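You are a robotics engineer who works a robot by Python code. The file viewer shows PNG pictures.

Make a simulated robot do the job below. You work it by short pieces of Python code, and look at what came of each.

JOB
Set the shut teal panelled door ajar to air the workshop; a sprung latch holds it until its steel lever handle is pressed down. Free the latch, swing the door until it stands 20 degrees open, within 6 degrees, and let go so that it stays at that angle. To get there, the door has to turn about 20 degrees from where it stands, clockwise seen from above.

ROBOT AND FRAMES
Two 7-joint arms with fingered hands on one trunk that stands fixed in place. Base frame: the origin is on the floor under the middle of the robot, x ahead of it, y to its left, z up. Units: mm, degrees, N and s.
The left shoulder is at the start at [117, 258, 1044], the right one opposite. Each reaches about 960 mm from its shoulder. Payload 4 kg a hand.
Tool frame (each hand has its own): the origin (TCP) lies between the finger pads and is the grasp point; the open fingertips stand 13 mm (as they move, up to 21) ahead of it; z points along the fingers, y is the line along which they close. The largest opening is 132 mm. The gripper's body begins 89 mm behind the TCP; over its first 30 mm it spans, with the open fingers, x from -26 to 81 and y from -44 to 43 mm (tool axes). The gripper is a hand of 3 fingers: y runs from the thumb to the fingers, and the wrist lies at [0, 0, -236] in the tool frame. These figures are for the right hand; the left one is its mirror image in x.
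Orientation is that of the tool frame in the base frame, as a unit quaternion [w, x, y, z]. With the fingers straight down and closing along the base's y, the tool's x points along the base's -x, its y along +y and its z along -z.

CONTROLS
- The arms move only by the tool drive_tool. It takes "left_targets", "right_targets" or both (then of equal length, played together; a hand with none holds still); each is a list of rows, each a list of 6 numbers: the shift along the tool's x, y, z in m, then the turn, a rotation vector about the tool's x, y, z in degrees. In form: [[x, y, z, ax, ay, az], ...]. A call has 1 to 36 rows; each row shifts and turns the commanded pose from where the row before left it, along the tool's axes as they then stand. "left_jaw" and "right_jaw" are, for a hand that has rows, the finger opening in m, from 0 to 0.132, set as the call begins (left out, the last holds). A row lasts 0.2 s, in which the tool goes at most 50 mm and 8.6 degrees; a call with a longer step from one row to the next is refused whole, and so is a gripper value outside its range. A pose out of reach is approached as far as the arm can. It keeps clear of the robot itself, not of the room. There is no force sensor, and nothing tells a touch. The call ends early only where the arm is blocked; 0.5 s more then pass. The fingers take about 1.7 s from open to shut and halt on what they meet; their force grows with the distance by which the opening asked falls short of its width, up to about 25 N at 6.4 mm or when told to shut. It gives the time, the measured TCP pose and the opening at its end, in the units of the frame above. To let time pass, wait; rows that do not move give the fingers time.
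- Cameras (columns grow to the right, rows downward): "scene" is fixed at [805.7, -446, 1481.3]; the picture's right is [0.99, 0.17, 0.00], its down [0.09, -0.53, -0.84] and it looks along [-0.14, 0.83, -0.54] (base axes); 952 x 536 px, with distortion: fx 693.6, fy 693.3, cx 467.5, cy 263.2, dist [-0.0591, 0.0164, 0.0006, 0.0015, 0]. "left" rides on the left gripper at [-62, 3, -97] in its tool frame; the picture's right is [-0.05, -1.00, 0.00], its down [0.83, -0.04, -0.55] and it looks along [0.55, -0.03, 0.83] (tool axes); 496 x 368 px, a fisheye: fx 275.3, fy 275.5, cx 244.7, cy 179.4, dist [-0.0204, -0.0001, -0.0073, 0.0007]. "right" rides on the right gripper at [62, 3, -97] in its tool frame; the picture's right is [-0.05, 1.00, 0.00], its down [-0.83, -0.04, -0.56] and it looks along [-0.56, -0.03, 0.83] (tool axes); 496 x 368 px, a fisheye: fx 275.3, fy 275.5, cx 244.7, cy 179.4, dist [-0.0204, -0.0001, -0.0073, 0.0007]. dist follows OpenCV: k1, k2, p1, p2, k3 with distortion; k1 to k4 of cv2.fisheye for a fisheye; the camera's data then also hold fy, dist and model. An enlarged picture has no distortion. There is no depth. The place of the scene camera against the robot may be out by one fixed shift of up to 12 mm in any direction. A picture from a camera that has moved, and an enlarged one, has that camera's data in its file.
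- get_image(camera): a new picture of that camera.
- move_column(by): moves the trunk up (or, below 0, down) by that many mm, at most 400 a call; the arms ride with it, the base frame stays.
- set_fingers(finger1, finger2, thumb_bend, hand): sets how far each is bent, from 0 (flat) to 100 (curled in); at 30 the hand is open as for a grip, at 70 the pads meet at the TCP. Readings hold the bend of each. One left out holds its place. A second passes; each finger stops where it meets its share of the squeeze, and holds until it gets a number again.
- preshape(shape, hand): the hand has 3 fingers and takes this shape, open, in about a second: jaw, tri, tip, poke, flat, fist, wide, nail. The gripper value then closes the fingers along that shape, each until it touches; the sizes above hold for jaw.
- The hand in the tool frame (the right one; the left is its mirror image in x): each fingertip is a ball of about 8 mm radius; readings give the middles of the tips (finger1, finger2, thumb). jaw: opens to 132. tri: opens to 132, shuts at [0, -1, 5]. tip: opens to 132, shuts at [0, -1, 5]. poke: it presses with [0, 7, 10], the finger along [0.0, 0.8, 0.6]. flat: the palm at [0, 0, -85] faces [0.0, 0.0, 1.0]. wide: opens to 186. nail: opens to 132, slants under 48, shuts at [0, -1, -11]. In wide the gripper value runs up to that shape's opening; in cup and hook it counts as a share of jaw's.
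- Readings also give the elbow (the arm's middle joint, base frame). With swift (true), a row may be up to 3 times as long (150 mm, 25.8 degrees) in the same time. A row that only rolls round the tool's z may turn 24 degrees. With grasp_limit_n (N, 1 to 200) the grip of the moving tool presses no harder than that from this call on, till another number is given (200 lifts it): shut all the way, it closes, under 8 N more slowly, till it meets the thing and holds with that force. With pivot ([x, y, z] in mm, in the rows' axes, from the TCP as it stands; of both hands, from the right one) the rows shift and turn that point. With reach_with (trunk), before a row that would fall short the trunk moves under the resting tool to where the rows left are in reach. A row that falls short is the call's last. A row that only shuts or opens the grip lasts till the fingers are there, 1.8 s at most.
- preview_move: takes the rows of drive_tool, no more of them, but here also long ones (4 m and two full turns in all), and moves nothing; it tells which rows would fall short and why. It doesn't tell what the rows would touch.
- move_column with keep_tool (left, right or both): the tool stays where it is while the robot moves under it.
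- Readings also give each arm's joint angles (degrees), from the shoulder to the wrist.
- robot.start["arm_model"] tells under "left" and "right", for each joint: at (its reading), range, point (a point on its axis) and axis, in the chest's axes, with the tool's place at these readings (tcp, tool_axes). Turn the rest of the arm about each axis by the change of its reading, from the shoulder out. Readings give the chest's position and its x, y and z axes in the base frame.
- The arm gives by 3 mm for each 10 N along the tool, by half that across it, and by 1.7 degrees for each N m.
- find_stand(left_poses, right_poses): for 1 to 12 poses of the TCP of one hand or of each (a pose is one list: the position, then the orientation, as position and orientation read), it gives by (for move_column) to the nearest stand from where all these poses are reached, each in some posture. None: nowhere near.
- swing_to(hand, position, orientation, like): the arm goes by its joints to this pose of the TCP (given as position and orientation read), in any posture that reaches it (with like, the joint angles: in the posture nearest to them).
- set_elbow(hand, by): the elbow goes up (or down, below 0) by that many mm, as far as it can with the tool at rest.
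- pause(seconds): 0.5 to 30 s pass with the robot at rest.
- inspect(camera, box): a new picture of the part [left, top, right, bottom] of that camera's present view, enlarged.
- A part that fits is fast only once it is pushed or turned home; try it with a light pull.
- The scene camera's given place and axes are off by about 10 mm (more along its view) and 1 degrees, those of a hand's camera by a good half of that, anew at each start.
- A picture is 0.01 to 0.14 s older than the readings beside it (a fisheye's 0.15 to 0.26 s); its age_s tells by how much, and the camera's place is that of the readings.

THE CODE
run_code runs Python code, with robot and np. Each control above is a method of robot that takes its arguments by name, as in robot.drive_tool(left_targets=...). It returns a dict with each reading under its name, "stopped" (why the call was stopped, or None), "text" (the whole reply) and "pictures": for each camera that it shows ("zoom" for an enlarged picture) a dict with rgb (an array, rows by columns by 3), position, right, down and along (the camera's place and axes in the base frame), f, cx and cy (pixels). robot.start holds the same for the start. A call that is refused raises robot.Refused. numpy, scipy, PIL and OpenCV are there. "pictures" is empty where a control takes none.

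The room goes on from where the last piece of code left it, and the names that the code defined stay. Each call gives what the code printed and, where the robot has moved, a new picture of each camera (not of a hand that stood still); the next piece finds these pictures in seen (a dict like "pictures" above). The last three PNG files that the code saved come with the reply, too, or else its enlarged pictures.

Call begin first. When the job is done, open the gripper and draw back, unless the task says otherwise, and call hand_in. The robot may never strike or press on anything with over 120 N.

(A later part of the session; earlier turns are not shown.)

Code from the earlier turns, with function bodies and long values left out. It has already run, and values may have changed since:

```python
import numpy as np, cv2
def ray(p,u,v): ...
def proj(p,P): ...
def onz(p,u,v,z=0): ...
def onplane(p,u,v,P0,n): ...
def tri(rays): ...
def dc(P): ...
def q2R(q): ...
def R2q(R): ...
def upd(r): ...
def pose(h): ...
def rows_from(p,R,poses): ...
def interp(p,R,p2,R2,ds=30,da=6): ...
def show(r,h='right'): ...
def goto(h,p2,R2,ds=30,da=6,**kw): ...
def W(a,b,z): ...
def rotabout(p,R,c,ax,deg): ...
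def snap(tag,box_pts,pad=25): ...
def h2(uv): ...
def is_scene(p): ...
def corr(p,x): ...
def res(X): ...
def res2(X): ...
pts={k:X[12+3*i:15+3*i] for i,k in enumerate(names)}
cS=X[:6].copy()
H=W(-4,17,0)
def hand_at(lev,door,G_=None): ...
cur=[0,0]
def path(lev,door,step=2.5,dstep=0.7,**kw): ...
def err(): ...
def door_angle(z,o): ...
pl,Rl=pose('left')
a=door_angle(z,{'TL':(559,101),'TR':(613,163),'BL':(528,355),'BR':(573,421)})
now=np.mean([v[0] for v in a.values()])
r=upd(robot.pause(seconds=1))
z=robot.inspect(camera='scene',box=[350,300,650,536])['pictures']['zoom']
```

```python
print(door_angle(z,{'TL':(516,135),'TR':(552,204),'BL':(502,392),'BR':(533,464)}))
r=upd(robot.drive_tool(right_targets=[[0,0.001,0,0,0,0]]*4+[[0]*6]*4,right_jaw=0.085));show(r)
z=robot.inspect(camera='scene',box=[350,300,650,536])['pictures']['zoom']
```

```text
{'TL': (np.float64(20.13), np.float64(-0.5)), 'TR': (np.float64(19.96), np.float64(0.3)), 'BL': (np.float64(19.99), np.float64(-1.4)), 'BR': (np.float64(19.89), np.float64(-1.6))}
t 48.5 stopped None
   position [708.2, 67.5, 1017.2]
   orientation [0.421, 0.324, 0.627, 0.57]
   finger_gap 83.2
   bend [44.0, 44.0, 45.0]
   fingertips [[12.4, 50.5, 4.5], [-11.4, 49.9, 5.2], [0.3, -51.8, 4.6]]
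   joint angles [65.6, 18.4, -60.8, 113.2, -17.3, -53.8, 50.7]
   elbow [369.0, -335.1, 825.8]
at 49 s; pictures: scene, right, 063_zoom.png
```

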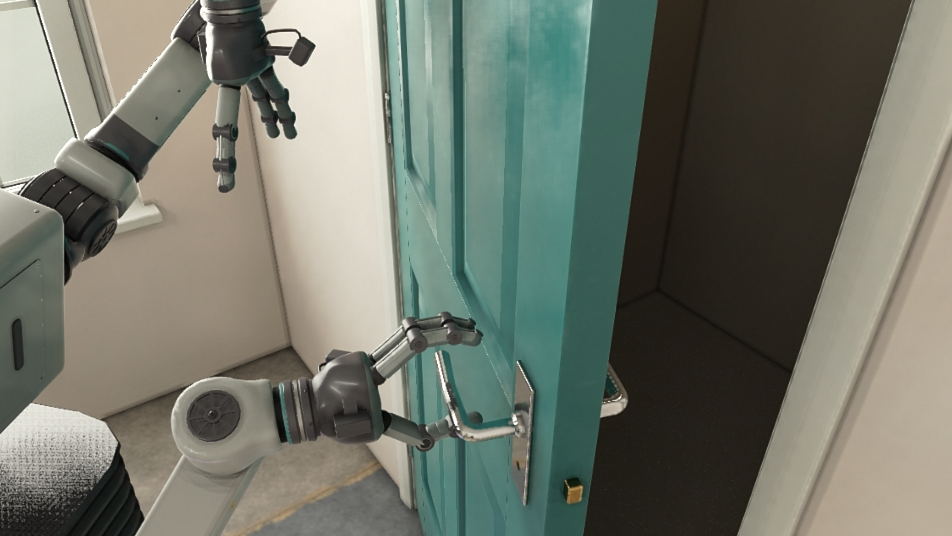

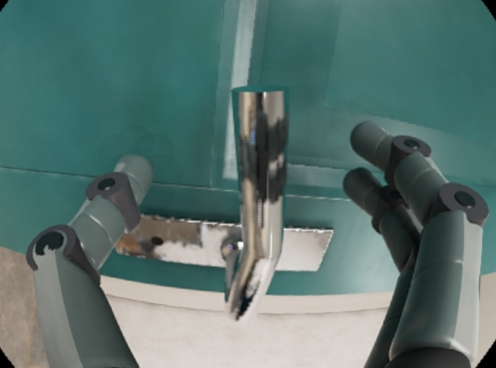

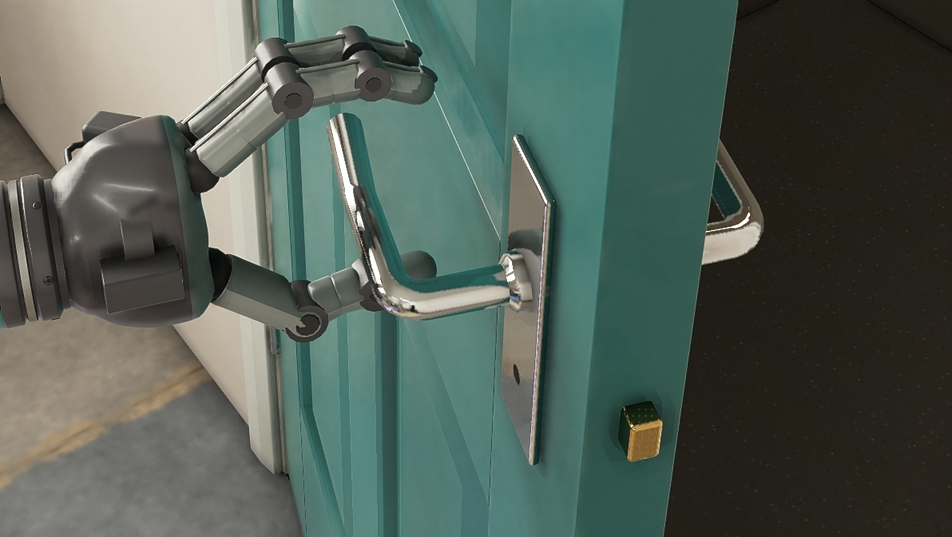

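```python
p,R=pose('right')
p1=p-R[:,2]*80
p2=p1+np.array([-25,-170,0])
pv_=robot.preview_move(right_targets=rows_from(p,R,[(p1,R),(p2,R)]))['text'];print(pv_)
assert 'every row is in reach' in pv_
r=goto('right',p1,R,ds=12)
r=goto('right',p2,R,ds=20,right_jaw=0.132)
r=upd(robot.pause(seconds=8))
z=robot.inspect(camera='scene',box=[350,300,650,536])['pictures']['zoom']
```

```text
every row is in reach
right fingertips at the last pose, as now bent (base frame): [[607.0, -117.0, 1066.0], [617.0, -139.0, 1069.0], [618.0, -143.0, 966.0]]
t 50.4 stopped None
   position [635.5, 33.8, 1019.2]
   orientation [0.421, 0.323, 0.628, 0.569]
   finger_gap 83.2
   bend [44.0, 44.0, 45.0]
   fingertips [[12.4, 50.5, 4.5], [-11.4, 49.9, 5.2], [0.3, -51.8, 4.6]]
   joint angles [60.0, 24.8, -61.2, 128.2, -19.4, -60.7, 49.7]
   elbow [336.6, -376.0, 811.9]
t 52.7 stopped None
   position [613.5, -137.8, 1014.3]
   orientation [0.421, 0.324, 0.627, 0.57]
   finger_gap 131.9
   bend [30.0, 30.0, 29.0]
   fingertips [[12.2, 74.0, 5.2], [-11.8, 73.9, 4.8], [0.5, -75.2, 5.7]]
   joint angles [40.5, 59.0, -38.4, 143.5, -11.1, -41.7, 58.2]
   elbow [210.5, -539.2, 875.4]
at 61 s; pictures: scene, right, 069_zoom.png
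```

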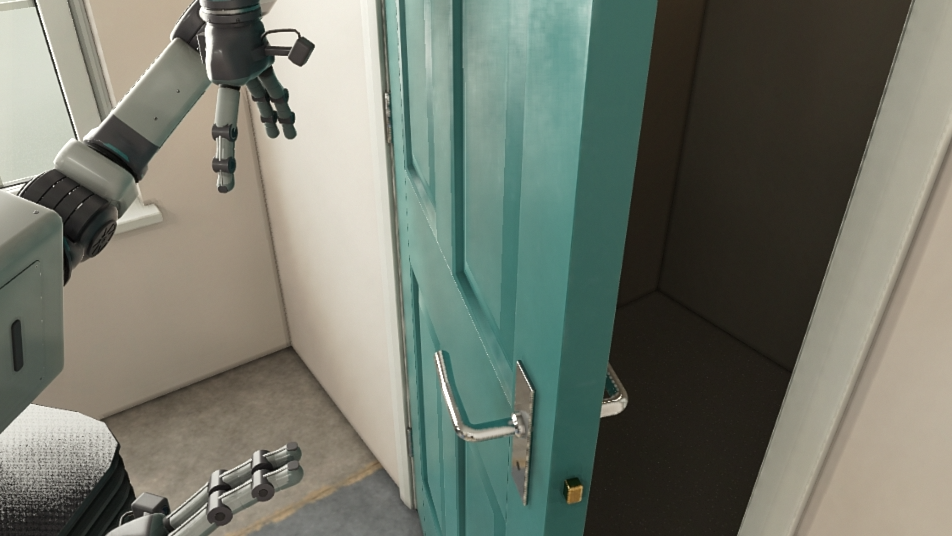

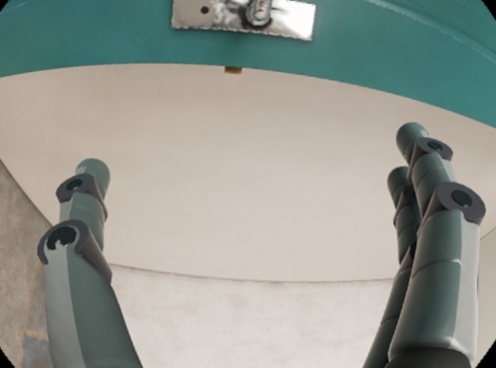

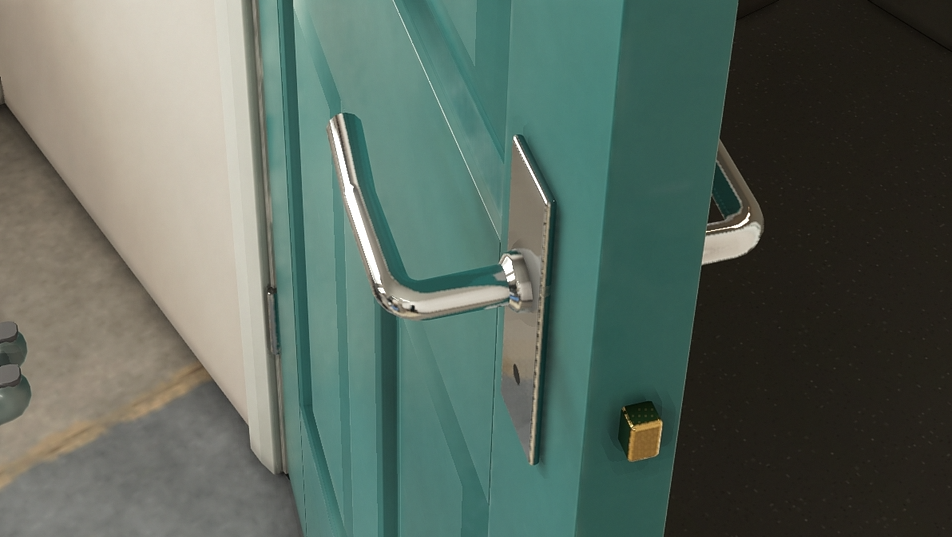

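```python
zc=corr(z,cS)
A=onz(zc,393,0,998);B=onz(zc,500,238,998)
d=np.degrees(np.arctan2(*(B-A)[1::-1]));print('rail direction',d,'open by',-45.1-d)
print(door_angle(z,{'TL':(516,135),'TR':(552,204),'BL':(502,392),'BR':(533,464)}))
```

```text
rail direction -65.01885369385924 open by 19.91885369385924
{'TL': (np.float64(20.13), np.float64(-0.5)), 'TR': (np.float64(19.96), np.float64(0.3)), 'BL': (np.float64(19.99), np.float64(-1.4)), 'BR': (np.float64(19.89), np.float64(-1.6))}
at 61 s; pictures: none, as the robot has not moved
```

Request:
hand_in()

```text
Handed in.
```

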